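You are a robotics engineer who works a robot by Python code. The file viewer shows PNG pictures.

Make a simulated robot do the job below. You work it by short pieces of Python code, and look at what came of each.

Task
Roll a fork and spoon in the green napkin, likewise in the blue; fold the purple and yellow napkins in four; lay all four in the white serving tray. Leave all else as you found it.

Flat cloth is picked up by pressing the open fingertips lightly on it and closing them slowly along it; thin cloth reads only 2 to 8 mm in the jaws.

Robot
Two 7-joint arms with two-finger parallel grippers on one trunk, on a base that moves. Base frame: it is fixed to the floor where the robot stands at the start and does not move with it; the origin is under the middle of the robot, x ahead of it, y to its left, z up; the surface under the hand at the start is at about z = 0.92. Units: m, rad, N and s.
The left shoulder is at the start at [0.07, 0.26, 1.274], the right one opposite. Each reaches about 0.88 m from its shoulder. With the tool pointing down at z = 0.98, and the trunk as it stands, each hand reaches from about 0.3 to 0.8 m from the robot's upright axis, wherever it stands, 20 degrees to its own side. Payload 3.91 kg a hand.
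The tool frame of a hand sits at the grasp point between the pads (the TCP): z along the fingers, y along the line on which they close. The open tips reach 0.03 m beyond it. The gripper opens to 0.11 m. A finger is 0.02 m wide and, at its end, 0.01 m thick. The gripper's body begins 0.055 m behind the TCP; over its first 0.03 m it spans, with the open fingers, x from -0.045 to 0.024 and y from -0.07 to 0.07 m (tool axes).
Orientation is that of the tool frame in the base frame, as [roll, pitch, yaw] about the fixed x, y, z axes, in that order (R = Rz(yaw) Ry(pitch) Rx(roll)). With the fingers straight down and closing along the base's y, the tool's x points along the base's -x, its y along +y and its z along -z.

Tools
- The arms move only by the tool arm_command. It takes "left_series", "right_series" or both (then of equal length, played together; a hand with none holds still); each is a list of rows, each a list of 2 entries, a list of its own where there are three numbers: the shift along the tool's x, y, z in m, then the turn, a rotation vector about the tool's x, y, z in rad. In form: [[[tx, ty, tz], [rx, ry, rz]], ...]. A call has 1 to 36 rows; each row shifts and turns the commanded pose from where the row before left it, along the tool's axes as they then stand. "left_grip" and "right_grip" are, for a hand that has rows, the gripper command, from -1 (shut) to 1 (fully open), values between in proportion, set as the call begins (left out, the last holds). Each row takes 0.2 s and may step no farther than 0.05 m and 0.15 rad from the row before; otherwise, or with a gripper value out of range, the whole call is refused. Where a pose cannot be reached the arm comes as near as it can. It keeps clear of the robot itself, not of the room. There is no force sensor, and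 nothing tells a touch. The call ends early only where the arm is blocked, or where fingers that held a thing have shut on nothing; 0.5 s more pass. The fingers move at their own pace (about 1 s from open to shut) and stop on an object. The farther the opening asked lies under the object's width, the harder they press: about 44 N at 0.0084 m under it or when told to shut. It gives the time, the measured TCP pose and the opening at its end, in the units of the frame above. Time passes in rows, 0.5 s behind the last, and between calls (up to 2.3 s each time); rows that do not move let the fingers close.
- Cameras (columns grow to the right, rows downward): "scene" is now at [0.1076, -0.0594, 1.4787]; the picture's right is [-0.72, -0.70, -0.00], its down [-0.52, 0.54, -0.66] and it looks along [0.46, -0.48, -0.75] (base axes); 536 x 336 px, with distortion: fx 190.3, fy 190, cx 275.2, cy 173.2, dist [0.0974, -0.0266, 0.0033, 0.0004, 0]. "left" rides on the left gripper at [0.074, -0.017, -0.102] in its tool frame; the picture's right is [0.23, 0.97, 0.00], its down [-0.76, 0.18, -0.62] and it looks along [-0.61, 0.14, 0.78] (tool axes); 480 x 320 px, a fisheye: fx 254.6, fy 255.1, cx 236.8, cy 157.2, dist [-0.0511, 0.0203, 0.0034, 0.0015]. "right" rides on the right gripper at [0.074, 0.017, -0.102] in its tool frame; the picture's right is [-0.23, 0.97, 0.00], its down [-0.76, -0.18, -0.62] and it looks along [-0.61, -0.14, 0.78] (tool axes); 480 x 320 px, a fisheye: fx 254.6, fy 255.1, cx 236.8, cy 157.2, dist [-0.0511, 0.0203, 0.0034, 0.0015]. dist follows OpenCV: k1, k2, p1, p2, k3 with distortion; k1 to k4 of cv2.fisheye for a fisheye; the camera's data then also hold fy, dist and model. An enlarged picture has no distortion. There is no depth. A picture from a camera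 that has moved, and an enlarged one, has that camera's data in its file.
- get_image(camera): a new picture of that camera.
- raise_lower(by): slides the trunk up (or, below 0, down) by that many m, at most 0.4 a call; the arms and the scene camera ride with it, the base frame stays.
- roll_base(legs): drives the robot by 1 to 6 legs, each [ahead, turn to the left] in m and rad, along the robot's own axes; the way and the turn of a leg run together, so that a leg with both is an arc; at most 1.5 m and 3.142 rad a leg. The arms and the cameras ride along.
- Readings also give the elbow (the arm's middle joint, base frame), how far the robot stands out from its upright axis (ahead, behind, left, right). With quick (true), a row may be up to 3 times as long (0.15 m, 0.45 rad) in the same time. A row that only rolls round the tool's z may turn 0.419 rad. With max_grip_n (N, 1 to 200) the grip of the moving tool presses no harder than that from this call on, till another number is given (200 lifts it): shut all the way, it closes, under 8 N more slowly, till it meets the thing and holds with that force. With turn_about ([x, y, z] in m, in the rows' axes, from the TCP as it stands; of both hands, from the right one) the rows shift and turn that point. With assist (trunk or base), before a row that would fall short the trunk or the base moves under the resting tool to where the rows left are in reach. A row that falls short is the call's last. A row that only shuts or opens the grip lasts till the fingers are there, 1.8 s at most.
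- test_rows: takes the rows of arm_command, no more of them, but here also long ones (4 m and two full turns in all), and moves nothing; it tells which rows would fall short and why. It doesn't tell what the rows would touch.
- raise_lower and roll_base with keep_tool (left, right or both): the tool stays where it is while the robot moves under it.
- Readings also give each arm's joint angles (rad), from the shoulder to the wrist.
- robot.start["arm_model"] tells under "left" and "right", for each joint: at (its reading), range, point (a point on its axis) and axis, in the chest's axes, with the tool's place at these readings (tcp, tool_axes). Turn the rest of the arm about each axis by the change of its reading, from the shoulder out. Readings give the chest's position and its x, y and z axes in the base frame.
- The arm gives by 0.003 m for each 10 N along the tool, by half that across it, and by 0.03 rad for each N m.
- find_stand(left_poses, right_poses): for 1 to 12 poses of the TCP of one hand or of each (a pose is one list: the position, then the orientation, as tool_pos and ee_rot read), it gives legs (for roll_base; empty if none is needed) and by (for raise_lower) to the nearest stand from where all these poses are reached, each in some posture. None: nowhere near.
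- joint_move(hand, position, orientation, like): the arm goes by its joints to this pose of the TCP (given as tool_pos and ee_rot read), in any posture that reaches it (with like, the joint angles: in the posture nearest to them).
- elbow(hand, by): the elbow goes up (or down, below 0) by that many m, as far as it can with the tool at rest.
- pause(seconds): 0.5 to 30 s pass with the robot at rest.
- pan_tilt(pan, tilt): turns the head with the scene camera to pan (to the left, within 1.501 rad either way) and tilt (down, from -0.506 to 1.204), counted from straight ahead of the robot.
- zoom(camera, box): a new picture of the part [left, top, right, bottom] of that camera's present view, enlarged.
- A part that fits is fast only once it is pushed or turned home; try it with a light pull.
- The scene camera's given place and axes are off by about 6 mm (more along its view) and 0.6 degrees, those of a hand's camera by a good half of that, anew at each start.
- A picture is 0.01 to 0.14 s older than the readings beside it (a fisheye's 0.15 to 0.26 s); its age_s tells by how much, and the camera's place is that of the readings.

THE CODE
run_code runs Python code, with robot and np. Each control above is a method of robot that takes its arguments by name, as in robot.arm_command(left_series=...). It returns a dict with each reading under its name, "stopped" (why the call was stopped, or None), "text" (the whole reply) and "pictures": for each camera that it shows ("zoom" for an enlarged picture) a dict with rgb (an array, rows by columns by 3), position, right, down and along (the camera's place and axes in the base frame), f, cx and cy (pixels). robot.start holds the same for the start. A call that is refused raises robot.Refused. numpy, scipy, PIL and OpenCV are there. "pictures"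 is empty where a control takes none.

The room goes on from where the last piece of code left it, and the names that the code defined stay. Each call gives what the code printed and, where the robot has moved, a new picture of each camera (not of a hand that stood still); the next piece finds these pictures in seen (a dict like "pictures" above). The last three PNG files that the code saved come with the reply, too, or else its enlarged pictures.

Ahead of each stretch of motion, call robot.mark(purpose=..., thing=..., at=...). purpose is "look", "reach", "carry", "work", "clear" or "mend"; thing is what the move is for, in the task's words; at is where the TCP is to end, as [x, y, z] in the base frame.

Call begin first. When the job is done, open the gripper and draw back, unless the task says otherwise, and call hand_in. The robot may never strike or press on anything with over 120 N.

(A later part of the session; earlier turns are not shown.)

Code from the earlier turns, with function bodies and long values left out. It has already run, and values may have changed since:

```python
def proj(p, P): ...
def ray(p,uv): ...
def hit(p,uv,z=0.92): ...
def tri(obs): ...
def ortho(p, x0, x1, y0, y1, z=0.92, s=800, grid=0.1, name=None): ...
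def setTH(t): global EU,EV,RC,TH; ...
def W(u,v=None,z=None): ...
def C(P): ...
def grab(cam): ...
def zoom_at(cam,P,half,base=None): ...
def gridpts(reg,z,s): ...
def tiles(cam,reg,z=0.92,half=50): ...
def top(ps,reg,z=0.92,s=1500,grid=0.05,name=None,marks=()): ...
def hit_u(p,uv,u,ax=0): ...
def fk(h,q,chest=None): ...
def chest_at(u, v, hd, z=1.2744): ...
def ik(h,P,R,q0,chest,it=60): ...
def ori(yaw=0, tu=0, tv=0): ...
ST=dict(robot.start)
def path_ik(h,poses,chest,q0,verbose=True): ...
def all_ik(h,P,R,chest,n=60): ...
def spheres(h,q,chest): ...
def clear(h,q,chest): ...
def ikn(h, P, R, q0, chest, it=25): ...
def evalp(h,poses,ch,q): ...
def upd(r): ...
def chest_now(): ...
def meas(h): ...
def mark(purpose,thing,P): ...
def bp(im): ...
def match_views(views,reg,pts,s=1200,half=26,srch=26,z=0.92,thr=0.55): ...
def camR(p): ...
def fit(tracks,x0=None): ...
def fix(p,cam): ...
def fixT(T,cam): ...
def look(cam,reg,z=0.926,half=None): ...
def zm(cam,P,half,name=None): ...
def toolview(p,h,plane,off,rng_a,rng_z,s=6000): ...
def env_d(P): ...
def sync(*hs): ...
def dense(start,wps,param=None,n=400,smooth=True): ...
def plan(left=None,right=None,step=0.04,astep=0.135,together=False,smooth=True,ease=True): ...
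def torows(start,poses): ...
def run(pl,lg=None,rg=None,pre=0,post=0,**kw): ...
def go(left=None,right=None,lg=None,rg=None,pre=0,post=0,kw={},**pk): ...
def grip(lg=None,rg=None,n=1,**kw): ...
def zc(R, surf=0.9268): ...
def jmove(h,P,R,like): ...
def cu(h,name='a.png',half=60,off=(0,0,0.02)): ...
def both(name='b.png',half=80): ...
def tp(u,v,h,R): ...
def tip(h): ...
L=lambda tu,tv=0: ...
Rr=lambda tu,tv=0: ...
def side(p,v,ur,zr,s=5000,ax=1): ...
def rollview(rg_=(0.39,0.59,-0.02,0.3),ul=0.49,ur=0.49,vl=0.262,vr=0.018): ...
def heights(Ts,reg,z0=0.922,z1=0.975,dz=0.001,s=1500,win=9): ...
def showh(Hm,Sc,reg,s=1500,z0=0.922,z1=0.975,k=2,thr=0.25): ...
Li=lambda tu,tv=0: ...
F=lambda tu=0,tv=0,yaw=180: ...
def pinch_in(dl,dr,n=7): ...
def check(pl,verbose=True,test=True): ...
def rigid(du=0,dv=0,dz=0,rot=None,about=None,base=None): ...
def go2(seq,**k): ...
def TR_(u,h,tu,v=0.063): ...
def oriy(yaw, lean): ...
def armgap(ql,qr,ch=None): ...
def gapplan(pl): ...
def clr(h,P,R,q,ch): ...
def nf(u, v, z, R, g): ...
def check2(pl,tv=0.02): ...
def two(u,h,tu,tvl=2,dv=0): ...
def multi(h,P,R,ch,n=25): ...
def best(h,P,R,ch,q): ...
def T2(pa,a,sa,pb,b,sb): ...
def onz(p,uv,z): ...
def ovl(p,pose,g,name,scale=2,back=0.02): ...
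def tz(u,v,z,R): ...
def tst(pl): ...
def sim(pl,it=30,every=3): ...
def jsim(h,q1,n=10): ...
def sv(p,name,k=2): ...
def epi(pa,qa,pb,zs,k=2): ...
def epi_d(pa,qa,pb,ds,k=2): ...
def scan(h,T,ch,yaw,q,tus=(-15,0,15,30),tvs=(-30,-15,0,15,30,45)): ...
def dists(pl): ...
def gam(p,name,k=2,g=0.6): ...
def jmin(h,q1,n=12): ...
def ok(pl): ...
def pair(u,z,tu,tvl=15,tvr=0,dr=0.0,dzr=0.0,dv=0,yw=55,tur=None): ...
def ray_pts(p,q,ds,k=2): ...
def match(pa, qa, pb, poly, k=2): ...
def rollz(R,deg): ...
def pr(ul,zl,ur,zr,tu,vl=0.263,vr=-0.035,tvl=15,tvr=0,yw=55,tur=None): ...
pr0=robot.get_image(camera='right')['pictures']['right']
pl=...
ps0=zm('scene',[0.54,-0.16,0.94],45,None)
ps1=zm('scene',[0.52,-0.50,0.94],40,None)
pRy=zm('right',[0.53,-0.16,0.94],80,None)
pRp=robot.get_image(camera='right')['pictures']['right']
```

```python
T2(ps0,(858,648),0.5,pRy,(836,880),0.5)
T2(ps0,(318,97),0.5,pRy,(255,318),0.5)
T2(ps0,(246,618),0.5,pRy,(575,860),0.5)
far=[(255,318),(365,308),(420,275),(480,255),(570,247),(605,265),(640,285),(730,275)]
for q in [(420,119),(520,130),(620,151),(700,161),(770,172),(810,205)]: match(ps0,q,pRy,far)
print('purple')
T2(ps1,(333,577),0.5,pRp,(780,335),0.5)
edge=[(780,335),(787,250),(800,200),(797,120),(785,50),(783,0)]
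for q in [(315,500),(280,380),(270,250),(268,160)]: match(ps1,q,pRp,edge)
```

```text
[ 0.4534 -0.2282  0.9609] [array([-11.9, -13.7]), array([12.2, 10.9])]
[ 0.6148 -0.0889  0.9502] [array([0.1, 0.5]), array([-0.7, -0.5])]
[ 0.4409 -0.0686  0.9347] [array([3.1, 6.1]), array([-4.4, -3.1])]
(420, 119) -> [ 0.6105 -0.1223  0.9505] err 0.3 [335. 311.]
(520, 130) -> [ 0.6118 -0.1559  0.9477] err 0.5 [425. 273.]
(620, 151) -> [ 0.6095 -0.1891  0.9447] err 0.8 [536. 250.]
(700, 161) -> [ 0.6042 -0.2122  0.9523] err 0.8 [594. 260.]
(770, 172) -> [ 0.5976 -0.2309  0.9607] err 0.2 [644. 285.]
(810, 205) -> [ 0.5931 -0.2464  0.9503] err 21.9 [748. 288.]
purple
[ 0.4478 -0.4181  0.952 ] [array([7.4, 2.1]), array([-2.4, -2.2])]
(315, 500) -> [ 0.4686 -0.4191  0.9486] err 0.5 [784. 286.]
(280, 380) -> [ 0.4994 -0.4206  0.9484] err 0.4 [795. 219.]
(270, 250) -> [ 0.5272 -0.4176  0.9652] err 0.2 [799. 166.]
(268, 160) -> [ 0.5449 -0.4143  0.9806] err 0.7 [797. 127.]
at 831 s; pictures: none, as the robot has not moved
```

```python
ch=chest_now();q0=np.array(ST['right_joint angles'])
for T in [(0.525,-0.445,0.958),(0.525,-0.39,0.985),(0.53,-0.33,0.985),(0.53,-0.295,0.96)]:
    for tu in (0,8,16):
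        q=q0
        for tv in (0,-20,-34,-42,-50):
            P,R=tz(*T,F(tu,tv));q,e,m,pts=ikn('right',P,R,q,ch,it=50)
            if tv<-20: print(T,tu,tv,'e%.3f m%.2f'%(e,m),np.round(q,2),'elb',np.round(pts[3],2),np.round(clear('right',q,ch)[:3],3))
```

```text
(0.525, -0.445, 0.958) 0 -34 e0.000 m0.11 [ 1.48  0.83 -2.34  1.83 -1.35 -0.48 -0.28] elb [ 0.49 -0.44  1.37] [0.755 0.348 0.067]
(0.525, -0.445, 0.958) 0 -42 e0.000 m0.05 [ 1.46  0.68 -2.43  1.78 -1.42 -0.45 -0.12] elb [ 0.52 -0.4   1.36] [0.755 0.394 0.075]
(0.525, -0.445, 0.958) 0 -50 e0.002 m0.01 [ 1.43  0.53 -2.53  1.72 -1.46 -0.39  0.01] elb [ 0.54 -0.35  1.34] [0.728 0.437 0.063]
(0.525, -0.445, 0.958) 8 -34 e0.000 m0.11 [ 1.45  0.86 -2.33  1.92 -1.36 -0.66 -0.18] elb [ 0.48 -0.45  1.36] [0.755 0.338 0.092]
(0.525, -0.445, 0.958) 8 -42 e0.000 m0.03 [ 1.44  0.69 -2.46  1.87 -1.43 -0.62  0.03] elb [ 0.52 -0.4   1.35] [0.755 0.391 0.083]
(0.525, -0.445, 0.958) 8 -50 e0.016 m0.01 [ 1.41  0.52 -2.56  1.8  -1.46 -0.53  0.18] elb [ 0.54 -0.34  1.34] [0.722 0.443 0.063]
(0.525, -0.445, 0.958) 16 -34 e0.000 m0.09 [ 1.42  0.87 -2.34  1.98 -1.37 -0.85 -0.06] elb [ 0.48 -0.46  1.35] [0.755 0.333 0.116]
(0.525, -0.445, 0.958) 16 -42 e0.002 m0.01 [ 1.42  0.66 -2.52  1.93 -1.46 -0.77  0.21] elb [ 0.52 -0.39  1.34] [0.755 0.398 0.081]
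(0.525, -0.445, 0.958) 16 -50 e0.055 m0.01 [ 1.39  0.49 -2.56  1.86 -1.46 -0.66  0.38] elb [ 0.54 -0.33  1.33] [0.708 0.456 0.062]
(0.525, -0.39, 0.985) 0 -34 e0.000 m0.09 [ 1.58  0.66 -2.42  1.94 -1.38 -0.36 -0.06] elb [ 0.53 -0.39  1.39] [0.733 0.4   0.072]
(0.525, -0.39, 0.985) 0 -42 e0.000 m0.03 [ 1.55  0.52 -2.5   1.89 -1.43 -0.32  0.07] elb [ 0.55 -0.34  1.38] [0.698 0.449 0.055]
(0.525, -0.39, 0.985) 0 -50 e0.014 m0.01 [ 1.51  0.38 -2.56  1.83 -1.46 -0.25  0.16] elb [ 0.56 -0.29  1.37] [0.665 0.497 0.044]
(0.525, -0.39, 0.985) 8 -34 e0.000 m0.07 [ 1.56  0.66 -2.45  2.03 -1.4  -0.54  0.09] elb [ 0.53 -0.39  1.39] [0.731 0.4   0.074]
(0.525, -0.39, 0.985) 8 -42 e0.000 m0.01 [ 1.53  0.5  -2.53  1.98 -1.46 -0.47  0.24] elb [ 0.55 -0.34  1.38] [0.695 0.455 0.053]
(0.525, -0.39, 0.985) 8 -50 e0.040 m0.01 [ 1.49  0.36 -2.56  1.91 -1.46 -0.37  0.34] elb [ 0.56 -0.28  1.36] [0.655 0.505 0.043]
(0.525, -0.39, 0.985) 16 -34 e0.000 m0.03 [ 1.54  0.63 -2.5   2.11 -1.44 -0.7   0.28] elb [ 0.53 -0.38  1.38] [0.726 0.41  0.07 ]
(0.525, -0.39, 0.985) 16 -42 e0.033 m0.01 [ 1.51  0.45 -2.56  2.05 -1.46 -0.6   0.45] elb [ 0.55 -0.32  1.37] [0.682 0.472 0.05 ]
(0.525, -0.39, 0.985) 16 -50 e0.081 m0.01 [ 1.46  0.31 -2.56  1.98 -1.46 -0.48  0.55] elb [ 0.56 -0.27  1.35] [0.639 0.523 0.042]
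(0.53, -0.33, 0.985) 0 -34 e0.000 m0.10 [ 1.58  0.48 -2.43  1.94 -1.36 -0.26  0.08] elb [ 0.55 -0.33  1.4 ] [0.669 0.464 0.049]
(0.53, -0.33, 0.985) 0 -42 e0.000 m0.05 [ 1.55  0.35 -2.5   1.87 -1.41 -0.2   0.17] elb [ 0.56 -0.28  1.38] [0.636 0.513 0.04 ]
(0.53, -0.33, 0.985) 0 -50 e0.006 m0.01 [ 1.51  0.22 -2.56  1.79 -1.46 -0.12  0.22] elb [ 0.56 -0.23  1.37] [0.606 0.555 0.038]
(0.53, -0.33, 0.985) 8 -34 e0.000 m0.08 [ 1.57  0.46 -2.46  2.03 -1.39 -0.42  0.25] elb [ 0.55 -0.32  1.39] [0.666 0.471 0.047]
(0.53, -0.33, 0.985) 8 -42 e0.000 m0.03 [ 1.54  0.32 -2.53  1.96 -1.44 -0.33  0.35] elb [ 0.56 -0.27  1.38] [0.633 0.522 0.039]
(0.53, -0.33, 0.985) 8 -50 e0.029 m0.01 [ 1.5   0.2  -2.56  1.88 -1.46 -0.24  0.4 ] elb [ 0.56 -0.22  1.36] [0.597 0.565 0.038]
(0.53, -0.33, 0.985) 16 -34 e0.000 m0.03 [ 1.55  0.41 -2.52  2.1  -1.43 -0.57  0.45] elb [ 0.56 -0.3   1.38] [0.66  0.489 0.044]
(0.53, -0.33, 0.985) 16 -42 e0.024 m0.01 [ 1.51  0.27 -2.56  2.03 -1.46 -0.46  0.55] elb [ 0.56 -0.25  1.37] [0.622 0.541 0.038]
(0.53, -0.33, 0.985) 16 -50 e0.066 m0.01 [ 1.47  0.15 -2.56  1.95 -1.46 -0.34  0.6 ] elb [ 0.56 -0.2   1.35] [0.583 0.583 0.04 ]
(0.53, -0.295, 0.96) 0 -34 e0.000 m0.12 [ 1.52  0.38 -2.42  1.86 -1.35 -0.24  0.12] elb [ 0.56 -0.29  1.37] [0.633 0.502 0.042]
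(0.53, -0.295, 0.96) 0 -42 e0.000 m0.06 [ 1.49  0.25 -2.48  1.78 -1.4  -0.16  0.19] elb [ 0.56 -0.24  1.36] [0.601 0.549 0.039]
(0.53, -0.295, 0.96) 0 -50 e0.000 m0.01 [ 1.45  0.13 -2.55  1.68 -1.46 -0.08  0.22] elb [ 0.56 -0.2   1.34] [0.573 0.587 0.042]
(0.53, -0.295, 0.96) 8 -34 e0.000 m0.09 [ 1.51  0.35 -2.45  1.95 -1.37 -0.39  0.29] elb [ 0.56 -0.28  1.37] [0.63  0.511 0.041]
(0.53, -0.295, 0.96) 8 -42 e0.000 m0.04 [ 1.48  0.22 -2.52  1.87 -1.43 -0.29  0.36] elb [ 0.56 -0.23  1.35] [0.598 0.559 0.039]
(0.53, -0.295, 0.96) 8 -50 e0.020 m0.01 [ 1.43  0.1  -2.56  1.77 -1.46 -0.19  0.39] elb [ 0.56 -0.19  1.34] [0.566 0.596 0.044]
(0.53, -0.295, 0.96) 16 -34 e0.000 m0.05 [ 1.48  0.3  -2.51  2.02 -1.42 -0.53  0.49] elb [ 0.56 -0.26  1.36] [0.624 0.53  0.041]
(0.53, -0.295, 0.96) 16 -42 e0.011 m0.01 [ 1.45  0.17 -2.56  1.93 -1.46 -0.41  0.56] elb [ 0.56 -0.21  1.34] [0.591 0.577 0.041]
(0.53, -0.295, 0.96) 16 -50 e0.055 m0.01 [ 1.41  0.06 -2.56  1.83 -1.46 -0.29  0.58] elb [ 0.55 -0.17  1.33] [0.553 0.61  0.048]
at 831 s; pictures: none, as the robot has not moved
```

```python
Rq=F(0,-38)
pl=plan(None,[tz(0.522,-0.37,1.02,F(1,-8)),tz(0.525,-0.403,0.995,Rq)],step=0.02,astep=0.11);check2(pl);sim(pl,every=3)
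mark('reach','purple napkin',tz(0.525,-0.445,0.958,Rq)[0])
run(pl,rg=0.04)
ps1=zm('scene',[0.52,-0.44,0.95],36,None);gam(ps1,'z1.png',2,0.8)
pRp=zm('right',[0.525,-0.43,0.955],110,None);gam(pRp,'r.png',2,0.7)
```

```text
right 12 rows; err 0.000 margin 0.05 clear L/R/TV/back [0.729 0.232 0.069 0.293] [11  0 11 11] q [ 1.59  0.63 -2.46  1.94 -1.42 -0.35 -0.02] elb [ 0.53 -0.38  1.4 ]
r 0 0.000 0.51 [ 1.37  1.37 -1.84  2.   -0.86  0.04 -0.86] elb [ 0.34 -0.57  1.39] wr [ 0.51 -0.41  1.22] [0.75 0.23 0.1 ]
r 3 0.000 0.34 [ 1.49  1.27 -1.9   2.06 -1.13 -0.18 -0.68] elb [ 0.38 -0.55  1.39] wr [ 0.51 -0.37  1.23] [0.75 0.24 0.08]
r 6 0.000 0.21 [ 1.68  1.05 -2.2   2.08 -1.26 -0.31 -0.41] elb [ 0.44 -0.5   1.42] wr [ 0.52 -0.33  1.23] [0.75 0.29 0.08]
r 9 0.000 0.10 [ 1.65  0.77 -2.39  2.02 -1.36 -0.36 -0.13] elb [ 0.51 -0.42  1.42] wr [ 0.52 -0.29  1.19] [0.75 0.37 0.08]
r 11 0.000 0.05 [ 1.59  0.63 -2.46  1.94 -1.41 -0.35 -0.02] elb [ 0.53 -0.38  1.4 ] wr [ 0.53 -0.27  1.16] [0.73 0.41 0.07]
right t833.4 at [ 0.5249 -0.3888  1.0157] dev mm [-0.1 -0.5  1.8] rot [-0.    -0.002 -0.   ] w 0.0398 elb [ 0.53 -0.38  1.4 ] cl [0.729 0.408 0.07 ]
at 833 s; pictures: scene, right, z1.png, r.png
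```

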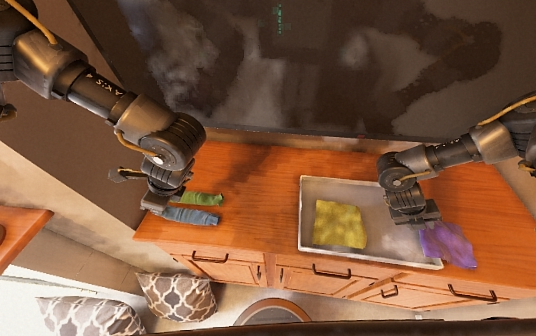

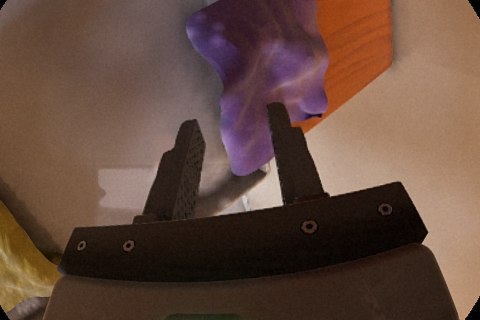

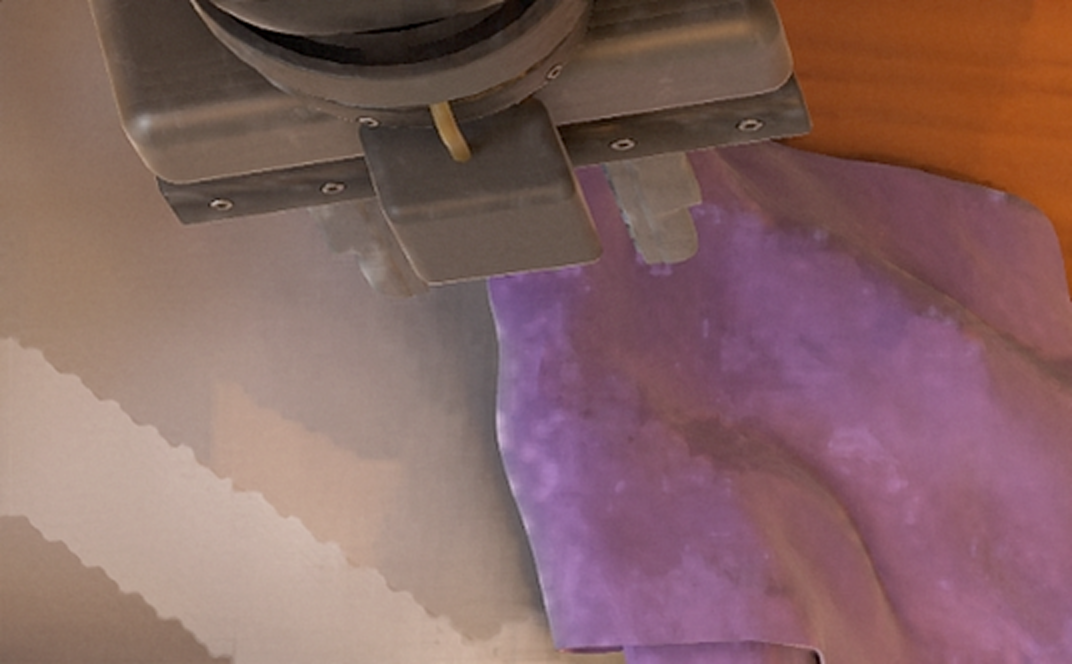

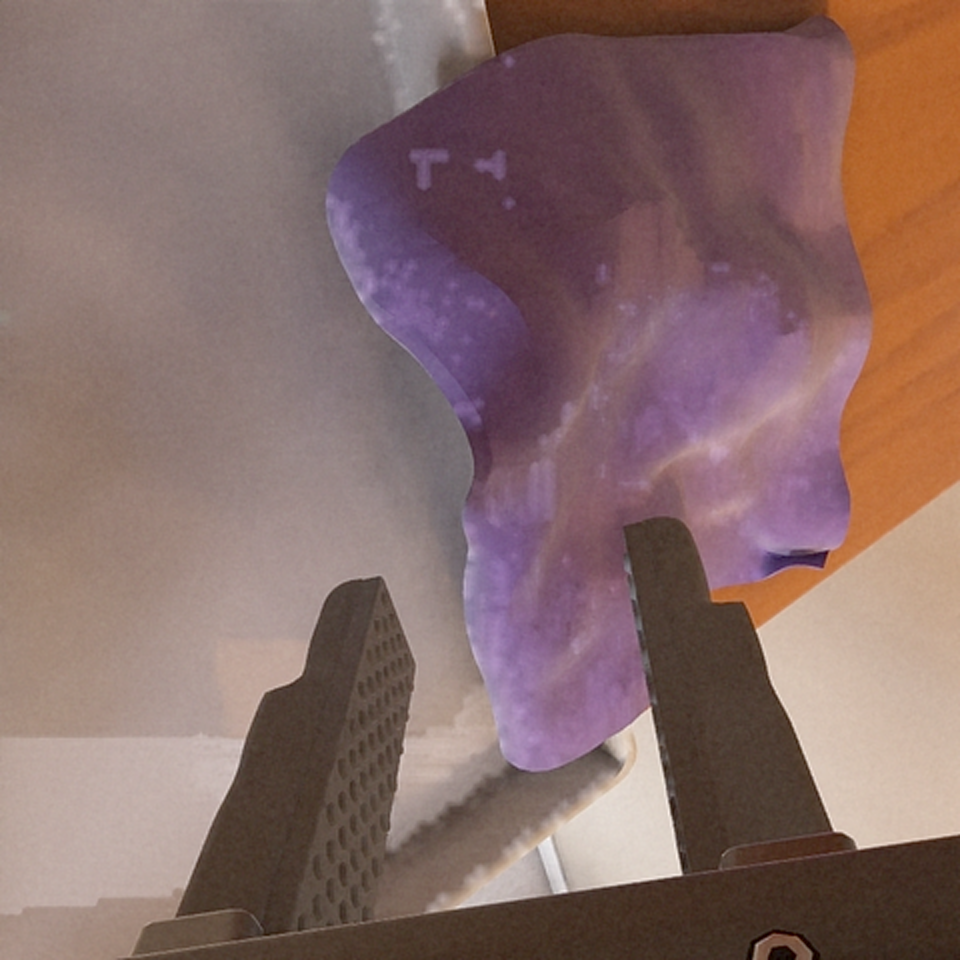

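```python
edge=[(505,762),(490,700),(468,620),(465,520),(472,460),(440,385),(380,325),(340,260),(328,205)]
T2(ps1,(556,648),0.5,pRp,(505,762),0.5)
for q in [(540,585),(520,515),(498,430),(497,350),(490,285)]: match(ps1,q,pRp,edge)
for q,z in [((465,520),0.95),((472,460),0.95),((440,385),0.95),((328,205),0.95),((328,205),0.965),((560,35),0.96),((825,18),0.93),((828,565),0.93)]: print(q,np.round(onz(pRp,np.array(q)/2,z),3))
Pg=tz(0.525,-0.44,0.954,Rq)
ovl(pRp,Pg,0.04,'r.png');ovl(ps1,Pg,0.04,'z1.png')
```

```text
[ 0.45   -0.4172  0.9475] [array([-1.1, -0.1]), array([ 0.8, -0.1])]
(540, 585) -> [ 0.4605 -0.4125  0.9567] err 0.2 [504. 757.]
(520, 515) -> [ 0.4771 -0.4147  0.9546] err 0.2 [489. 699.]
(498, 430) -> [ 0.4951 -0.4133  0.9587] err 0.1 [475. 647.]
(497, 350) -> [ 0.5208 -0.4281  0.9463] err 0.3 [467. 505.]
(490, 285) -> [ 0.5303 -0.4216  0.9607] err 0.2 [468. 491.]
(465, 520) [ 0.52  -0.425  0.95 ]
(472, 460) [ 0.531 -0.43   0.95 ]
(440, 385) [ 0.549 -0.428  0.95 ]
(328, 205) [ 0.585 -0.416  0.95 ]
(328, 205) [ 0.586 -0.409  0.965]
(560, 35) [ 0.598 -0.465  0.96 ]
(825, 18) [ 0.585 -0.578  0.93 ]
(828, 565) [ 0.422 -0.576  0.93 ]
at 833 s; pictures: r.png, z1.png
```

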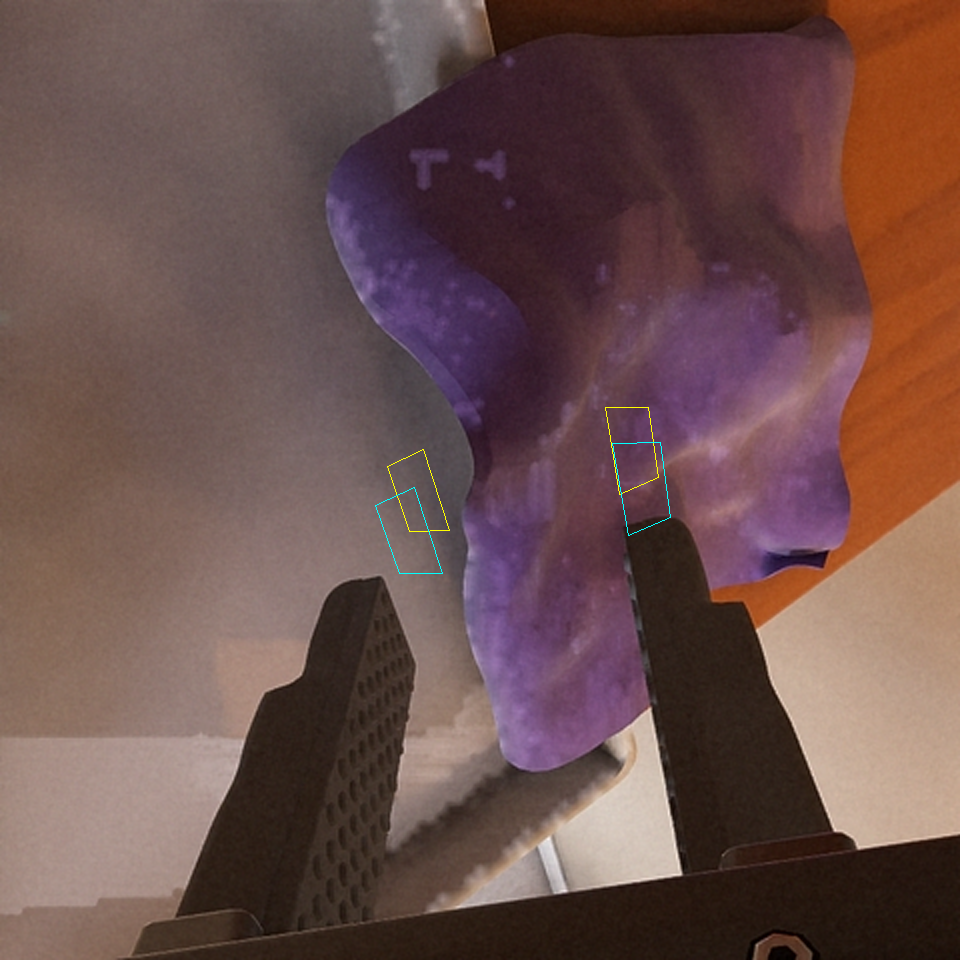

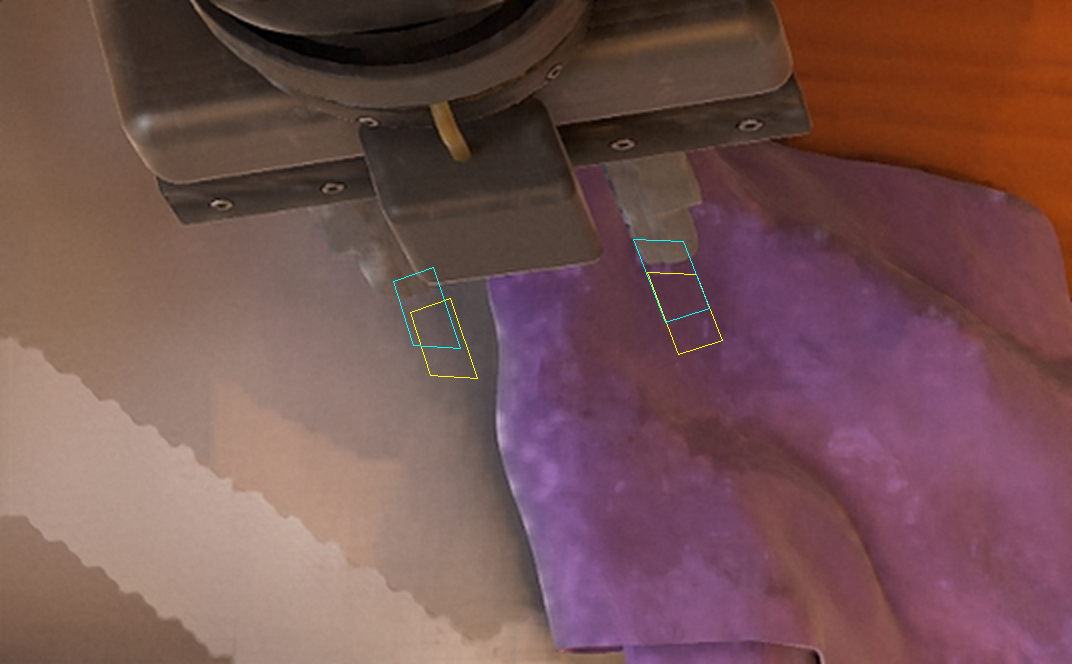

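```python
pl=plan(None,[tz(0.519,-0.425,0.968,Rq),tz(0.518,-0.437,0.9535,Rq),tz(0.518,-0.453,0.9555,Rq)],step=0.009,astep=0.11);print(ok(pl))
run(pl,rg=0.047)
pRp=zm('right',[0.52,-0.44,0.955],80,None);gam(pRp,'r.png',2,0.6)
ps1=zm('scene',[0.52,-0.44,0.95],30,None);gam(ps1,'z1.png',2,0.8)
```

```text
(True, 'every row is in reach')
right t835.6 at [ 0.5184 -0.4388  0.9765] dev mm [ 0.4 -0.6  2.1] rot [ 0.002 -0.002 -0.   ] w 0.0467 elb [ 0.51 -0.42  1.37] cl [0.755 0.373 0.077]
at 836 s; pictures: scene, right, r.png, z1.png
```

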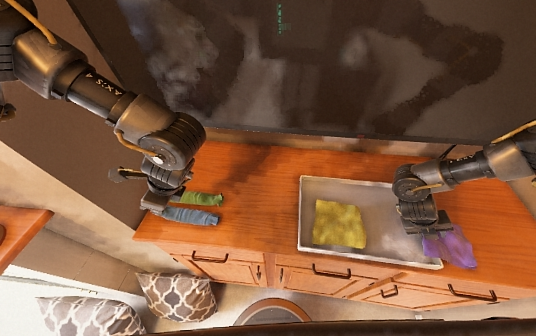

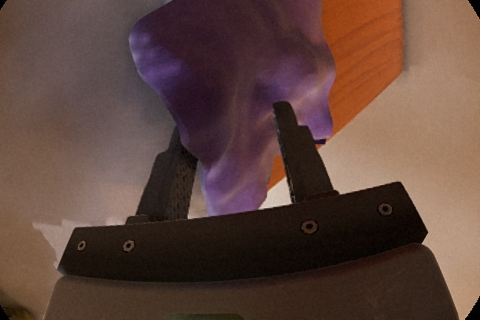

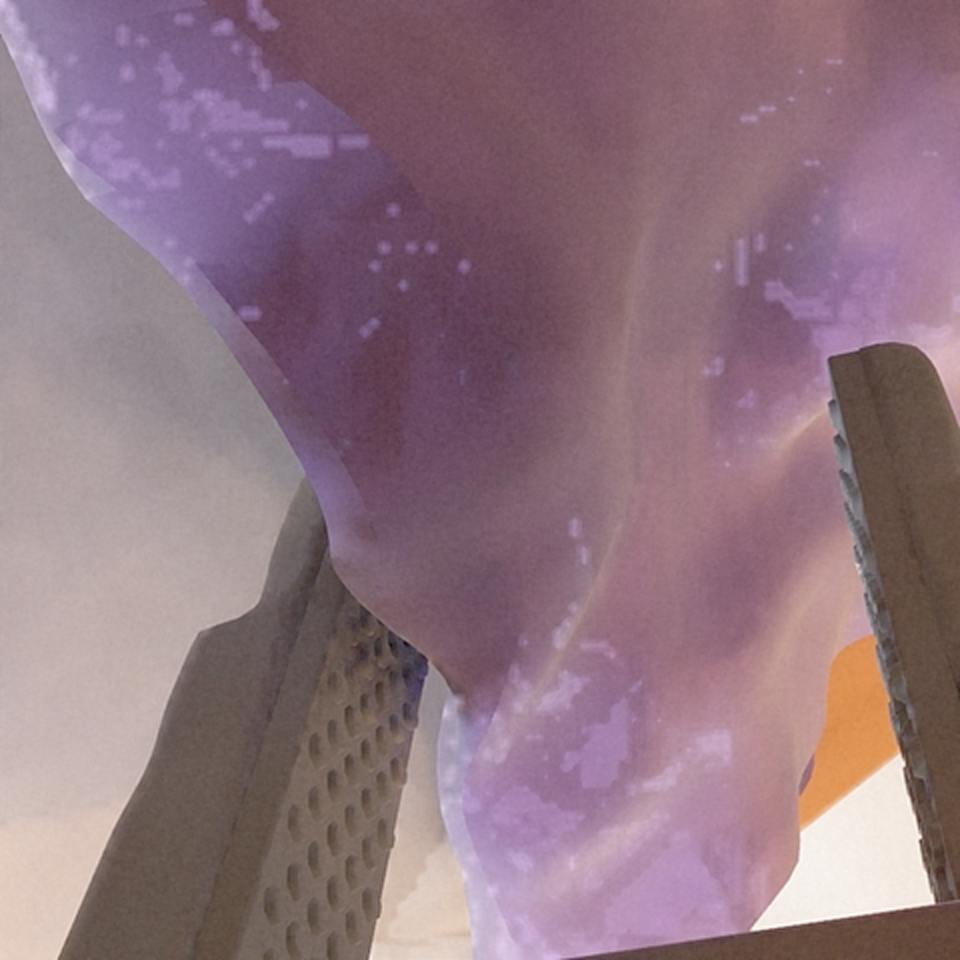

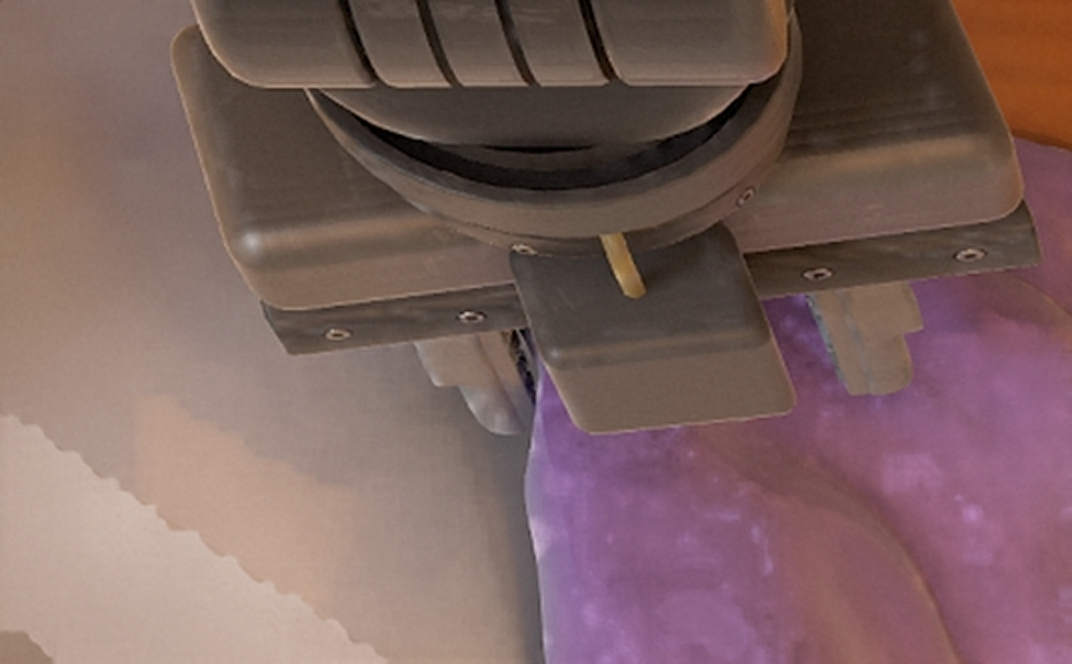

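```python
go(None,[tz(0.518,-0.457,0.9535,Rq)],step=0.005)
grip(rg=0.0,n=1,max_grip_n=7)
grip(rg=0.0,n=1,max_grip_n=22)
pRp=zm('right',[0.52,-0.45,0.955],100,None);gam(pRp,'r.png',2,0.6)
ps1=zm('scene',[0.51,-0.48,0.95],36,None);gam(ps1,'z1.png',2,0.8)
```

```text
right t836.2 at [ 0.5177 -0.4432  0.9742] dev mm [-0.3 -1.   1.8] rot [ 0.002 -0.002 -0.   ] w 0.0467 elb [ 0.51 -0.42  1.37] cl [0.755 0.37  0.078]
right t838.9 at [ 0.5181 -0.4421  0.9749] dev mm [0.1 0.1 2.5] rot [ 0.004 -0.002  0.004] w 0.0122 elb [ 0.51 -0.42  1.37] cl [0.754 0.37  0.077]
right t839.6 at [ 0.5181 -0.4434  0.9766] dev mm [ 0.1 -1.2  4.2] rot [-0.007 -0.004  0.002] w 0.0029 elb [ 0.51 -0.42  1.37] cl [0.754 0.372 0.078]
at 840 s; pictures: scene, right, r.png, z1.png
```

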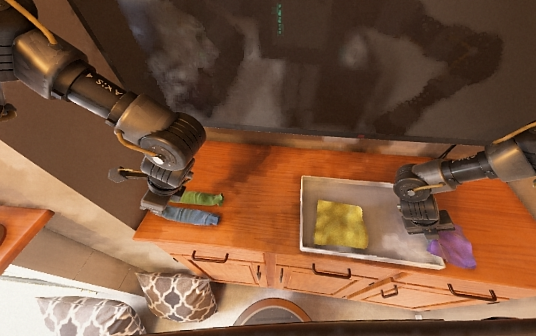

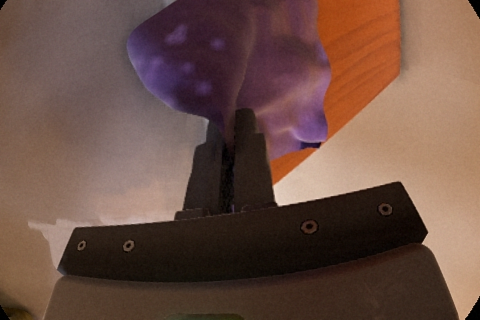

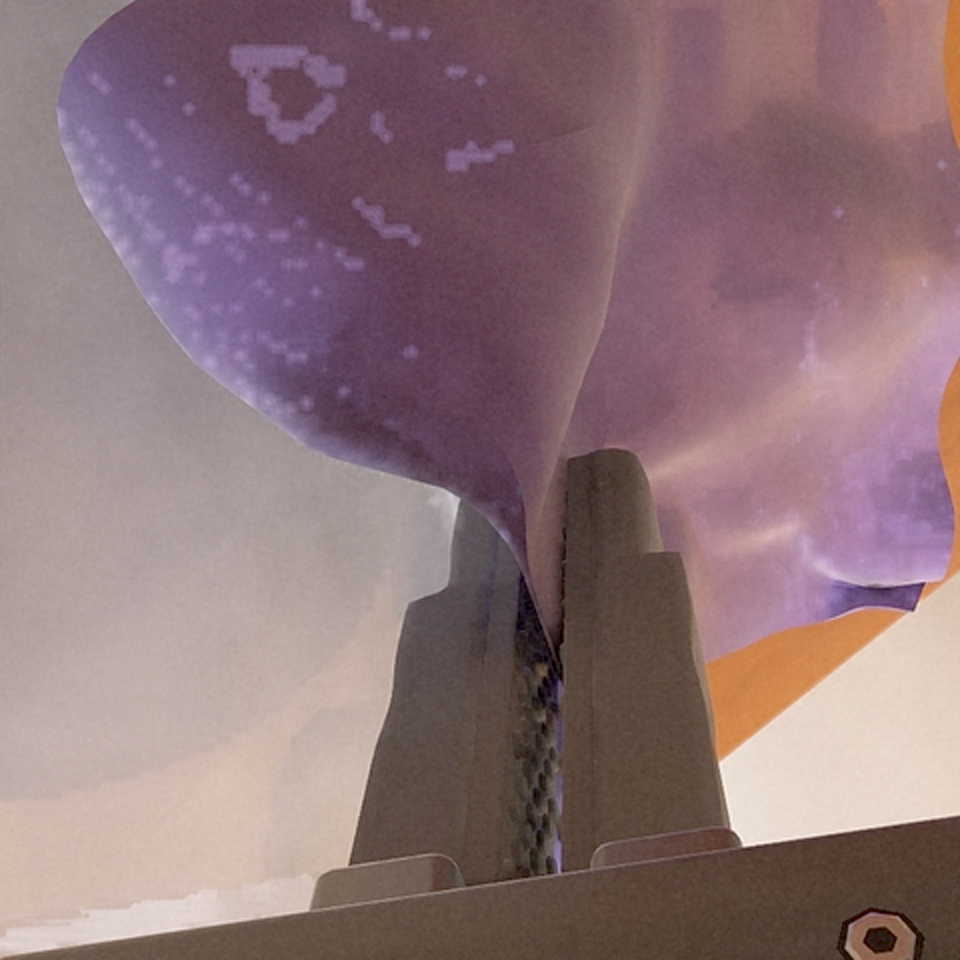

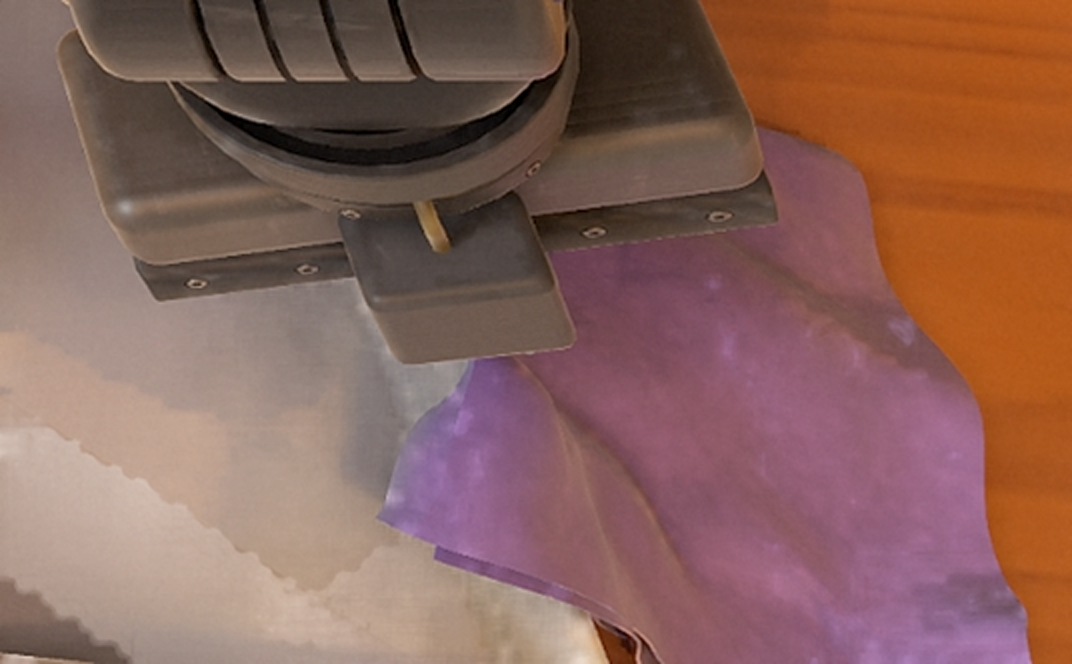

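```python
R2=F(1,-36)
w=[tz(0.52,-0.448,0.98,R2),tz(0.531,-0.39,0.99,R2),tz(0.536,-0.33,0.98,R2)]
pl=plan(None,w,step=0.012,astep=0.11);check2(pl)
mark('carry','purple napkin',tz(0.535,-0.295,0.957,R2)[0])
run(pl)
pRp=robot.get_image(camera='right')['pictures']['right'];gam(pRp,'r.png',2,0.6)
ps1=zm('scene',[0.53,-0.38,0.95],42,None);gam(ps1,'z1.png',2,0.8)
```

```text
right 14 rows; err 0.000 margin 0.06 clear L/R/TV/back [0.661 0.352 0.048 0.284] [13  2 13 13] q [ 1.56  0.45 -2.44  1.89 -1.38 -0.27  0.09] elb [ 0.55 -0.31  1.39]
right t843.1 at [ 0.5356 -0.3164  1.0012] dev mm [-0.  -0.5  1.8] rot [-0.     0.    -0.004] w 0.003 elb [ 0.55 -0.31  1.39] cl [0.661 0.476 0.046]
at 843 s; pictures: scene, right, r.png, z1.png
```

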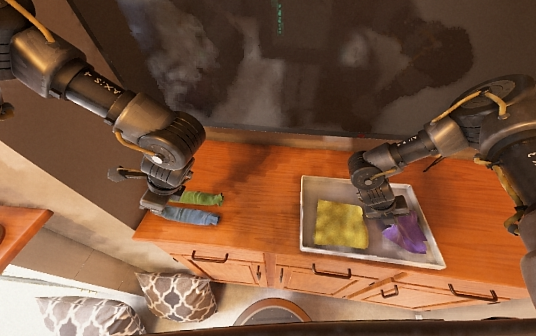

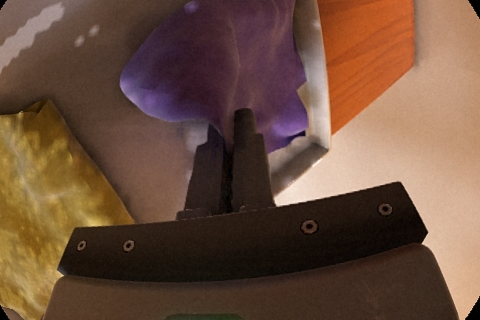

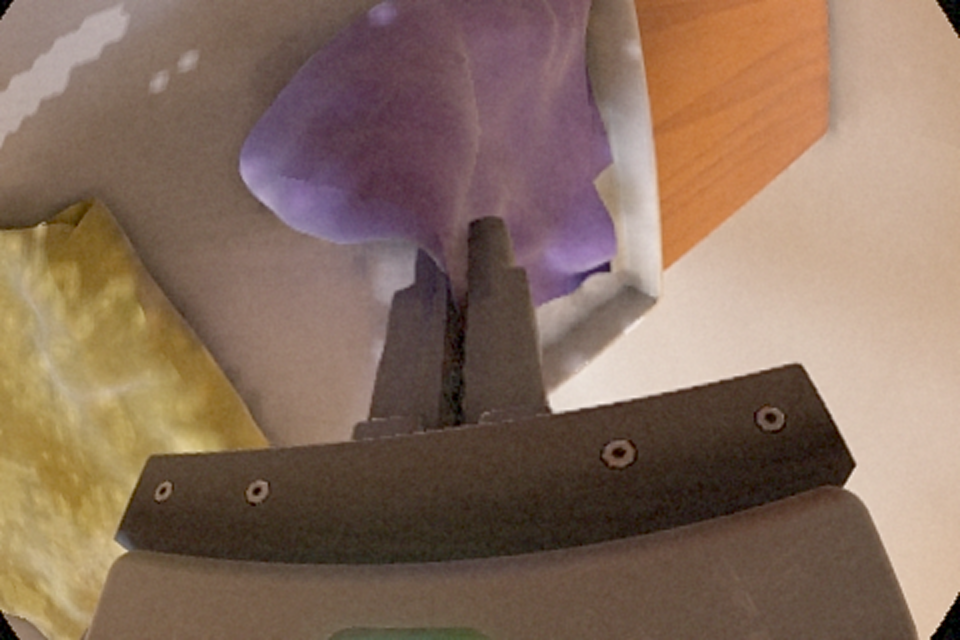

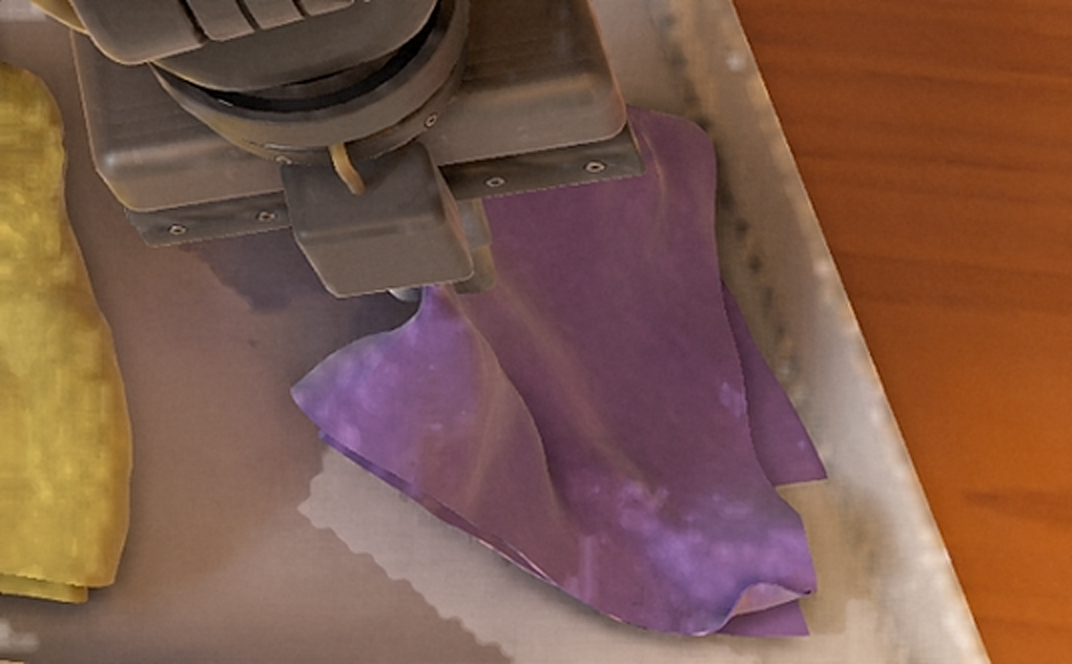

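```python
for q,z in [((825,478),0.932),((815,590),0.94),((805,635),0.932),((700,125),0.935),((290,390),0.945),((125,420),0.94),((87,600),0.932)]: print(q,np.round(onz(ps1,np.array(q)/2,z),3))
R2=F(1,-38)
w=[tz(0.535,-0.312,0.966,R2),tz(0.534,-0.298,0.951,R2)]
pl=plan(None,w,step=0.009,astep=0.11);check2(pl)
run(pl)
pRp=robot.get_image(camera='right')['pictures']['right'];gam(pRp,'r.png',2,0.6)
ps1=zm('scene',[0.53,-0.36,0.94],42,None);gam(ps1,'z1.png',2,0.8)
```

```text
(825, 478) [ 0.508 -0.454  0.932]
(815, 590) [ 0.473 -0.435  0.94 ]
(805, 635) [ 0.464 -0.434  0.932]
(700, 125) [ 0.616 -0.453  0.935]
(290, 390) [ 0.511 -0.305  0.945]
(125, 420) [ 0.499 -0.26   0.94 ]
(87, 600) [ 0.451 -0.245  0.932]
right 6 rows; err 0.000 margin 0.08 clear L/R/TV/back [0.62  0.483 0.041 0.283] [5 0 4 4] q [ 1.48  0.32 -2.45  1.79 -1.38 -0.23  0.15] elb [ 0.56 -0.27  1.36]
right t844.9 at [ 0.5337 -0.2839  0.9712] dev mm [ 0.  -0.7  1.3] rot [ 0.004 -0.001 -0.002] w 0.003 elb [ 0.56 -0.27  1.36] cl [0.62  0.519 0.042]
at 845 s; pictures: scene, right, r.png, z1.png
```

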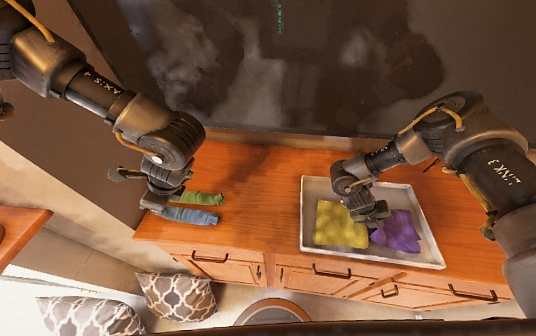

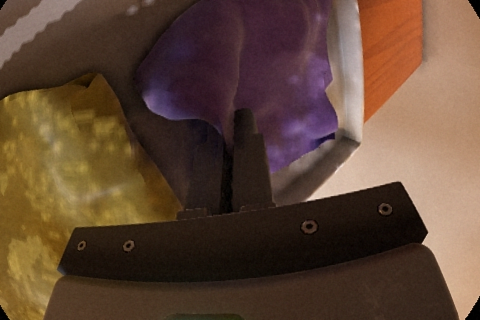

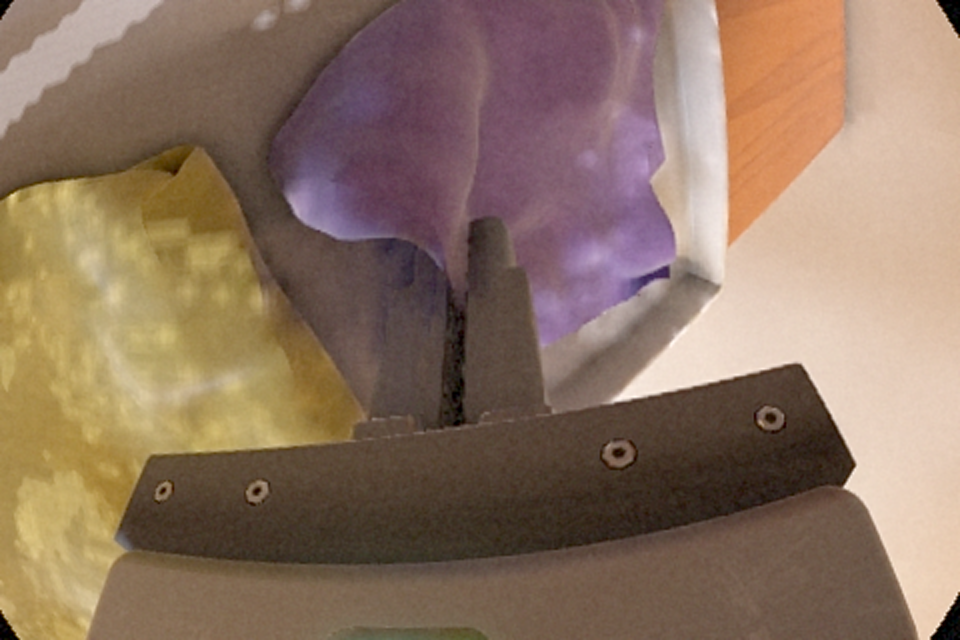

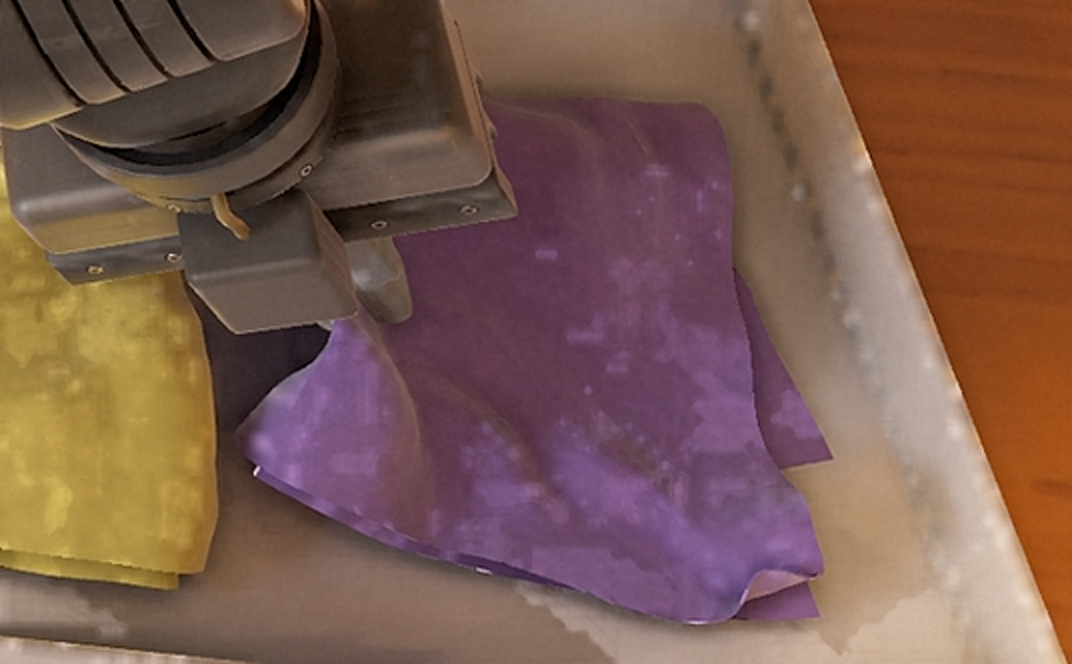

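```python
mark('clear','purple napkin',tz(0.52,-0.2,1.06,F(2,-10))[0])
grip(rg=0.014,n=1)
pl=plan(None,[tz(0.534,-0.278,0.968,R2),tz(0.53,-0.25,1.0,F(1,-30)),tz(0.515,-0.19,1.06,F(2,-15,165))],step=0.016,astep=0.11);check2(pl)
run(pl)
pRp=robot.get_image(camera='right')['pictures']['right'];gam(pRp,'r.png',2,0.6)
ps1=zm('scene',[0.53,-0.36,0.94],36,None);gam(ps1,'z1.png',2,0.8)
```

```text
right t845.6 at [ 0.5337 -0.2838  0.9708] dev mm [ 0.1 -0.6  0.9] rot [-0.005 -0.001 -0.002] w 0.014 elb [ 0.56 -0.27  1.36] cl [0.619 0.522 0.042]
right 11 rows; err 0.000 margin 0.08 clear L/R/TV/back [0.6   0.494 0.036 0.278] [ 2 10  3  3] q [ 1.81  0.41 -2.28  2.21 -1.21 -0.12  0.55] elb [ 0.55 -0.3   1.48]
right t848.3 at [ 0.5142 -0.1841  1.0844] dev mm [ 0.  -0.3  1.2] rot [-0.004 -0.004 -0.   ] w 0.014 elb [ 0.55 -0.3   1.47] cl [0.613 0.487 0.047]
at 848 s; pictures: scene, right, r.png, z1.png
```

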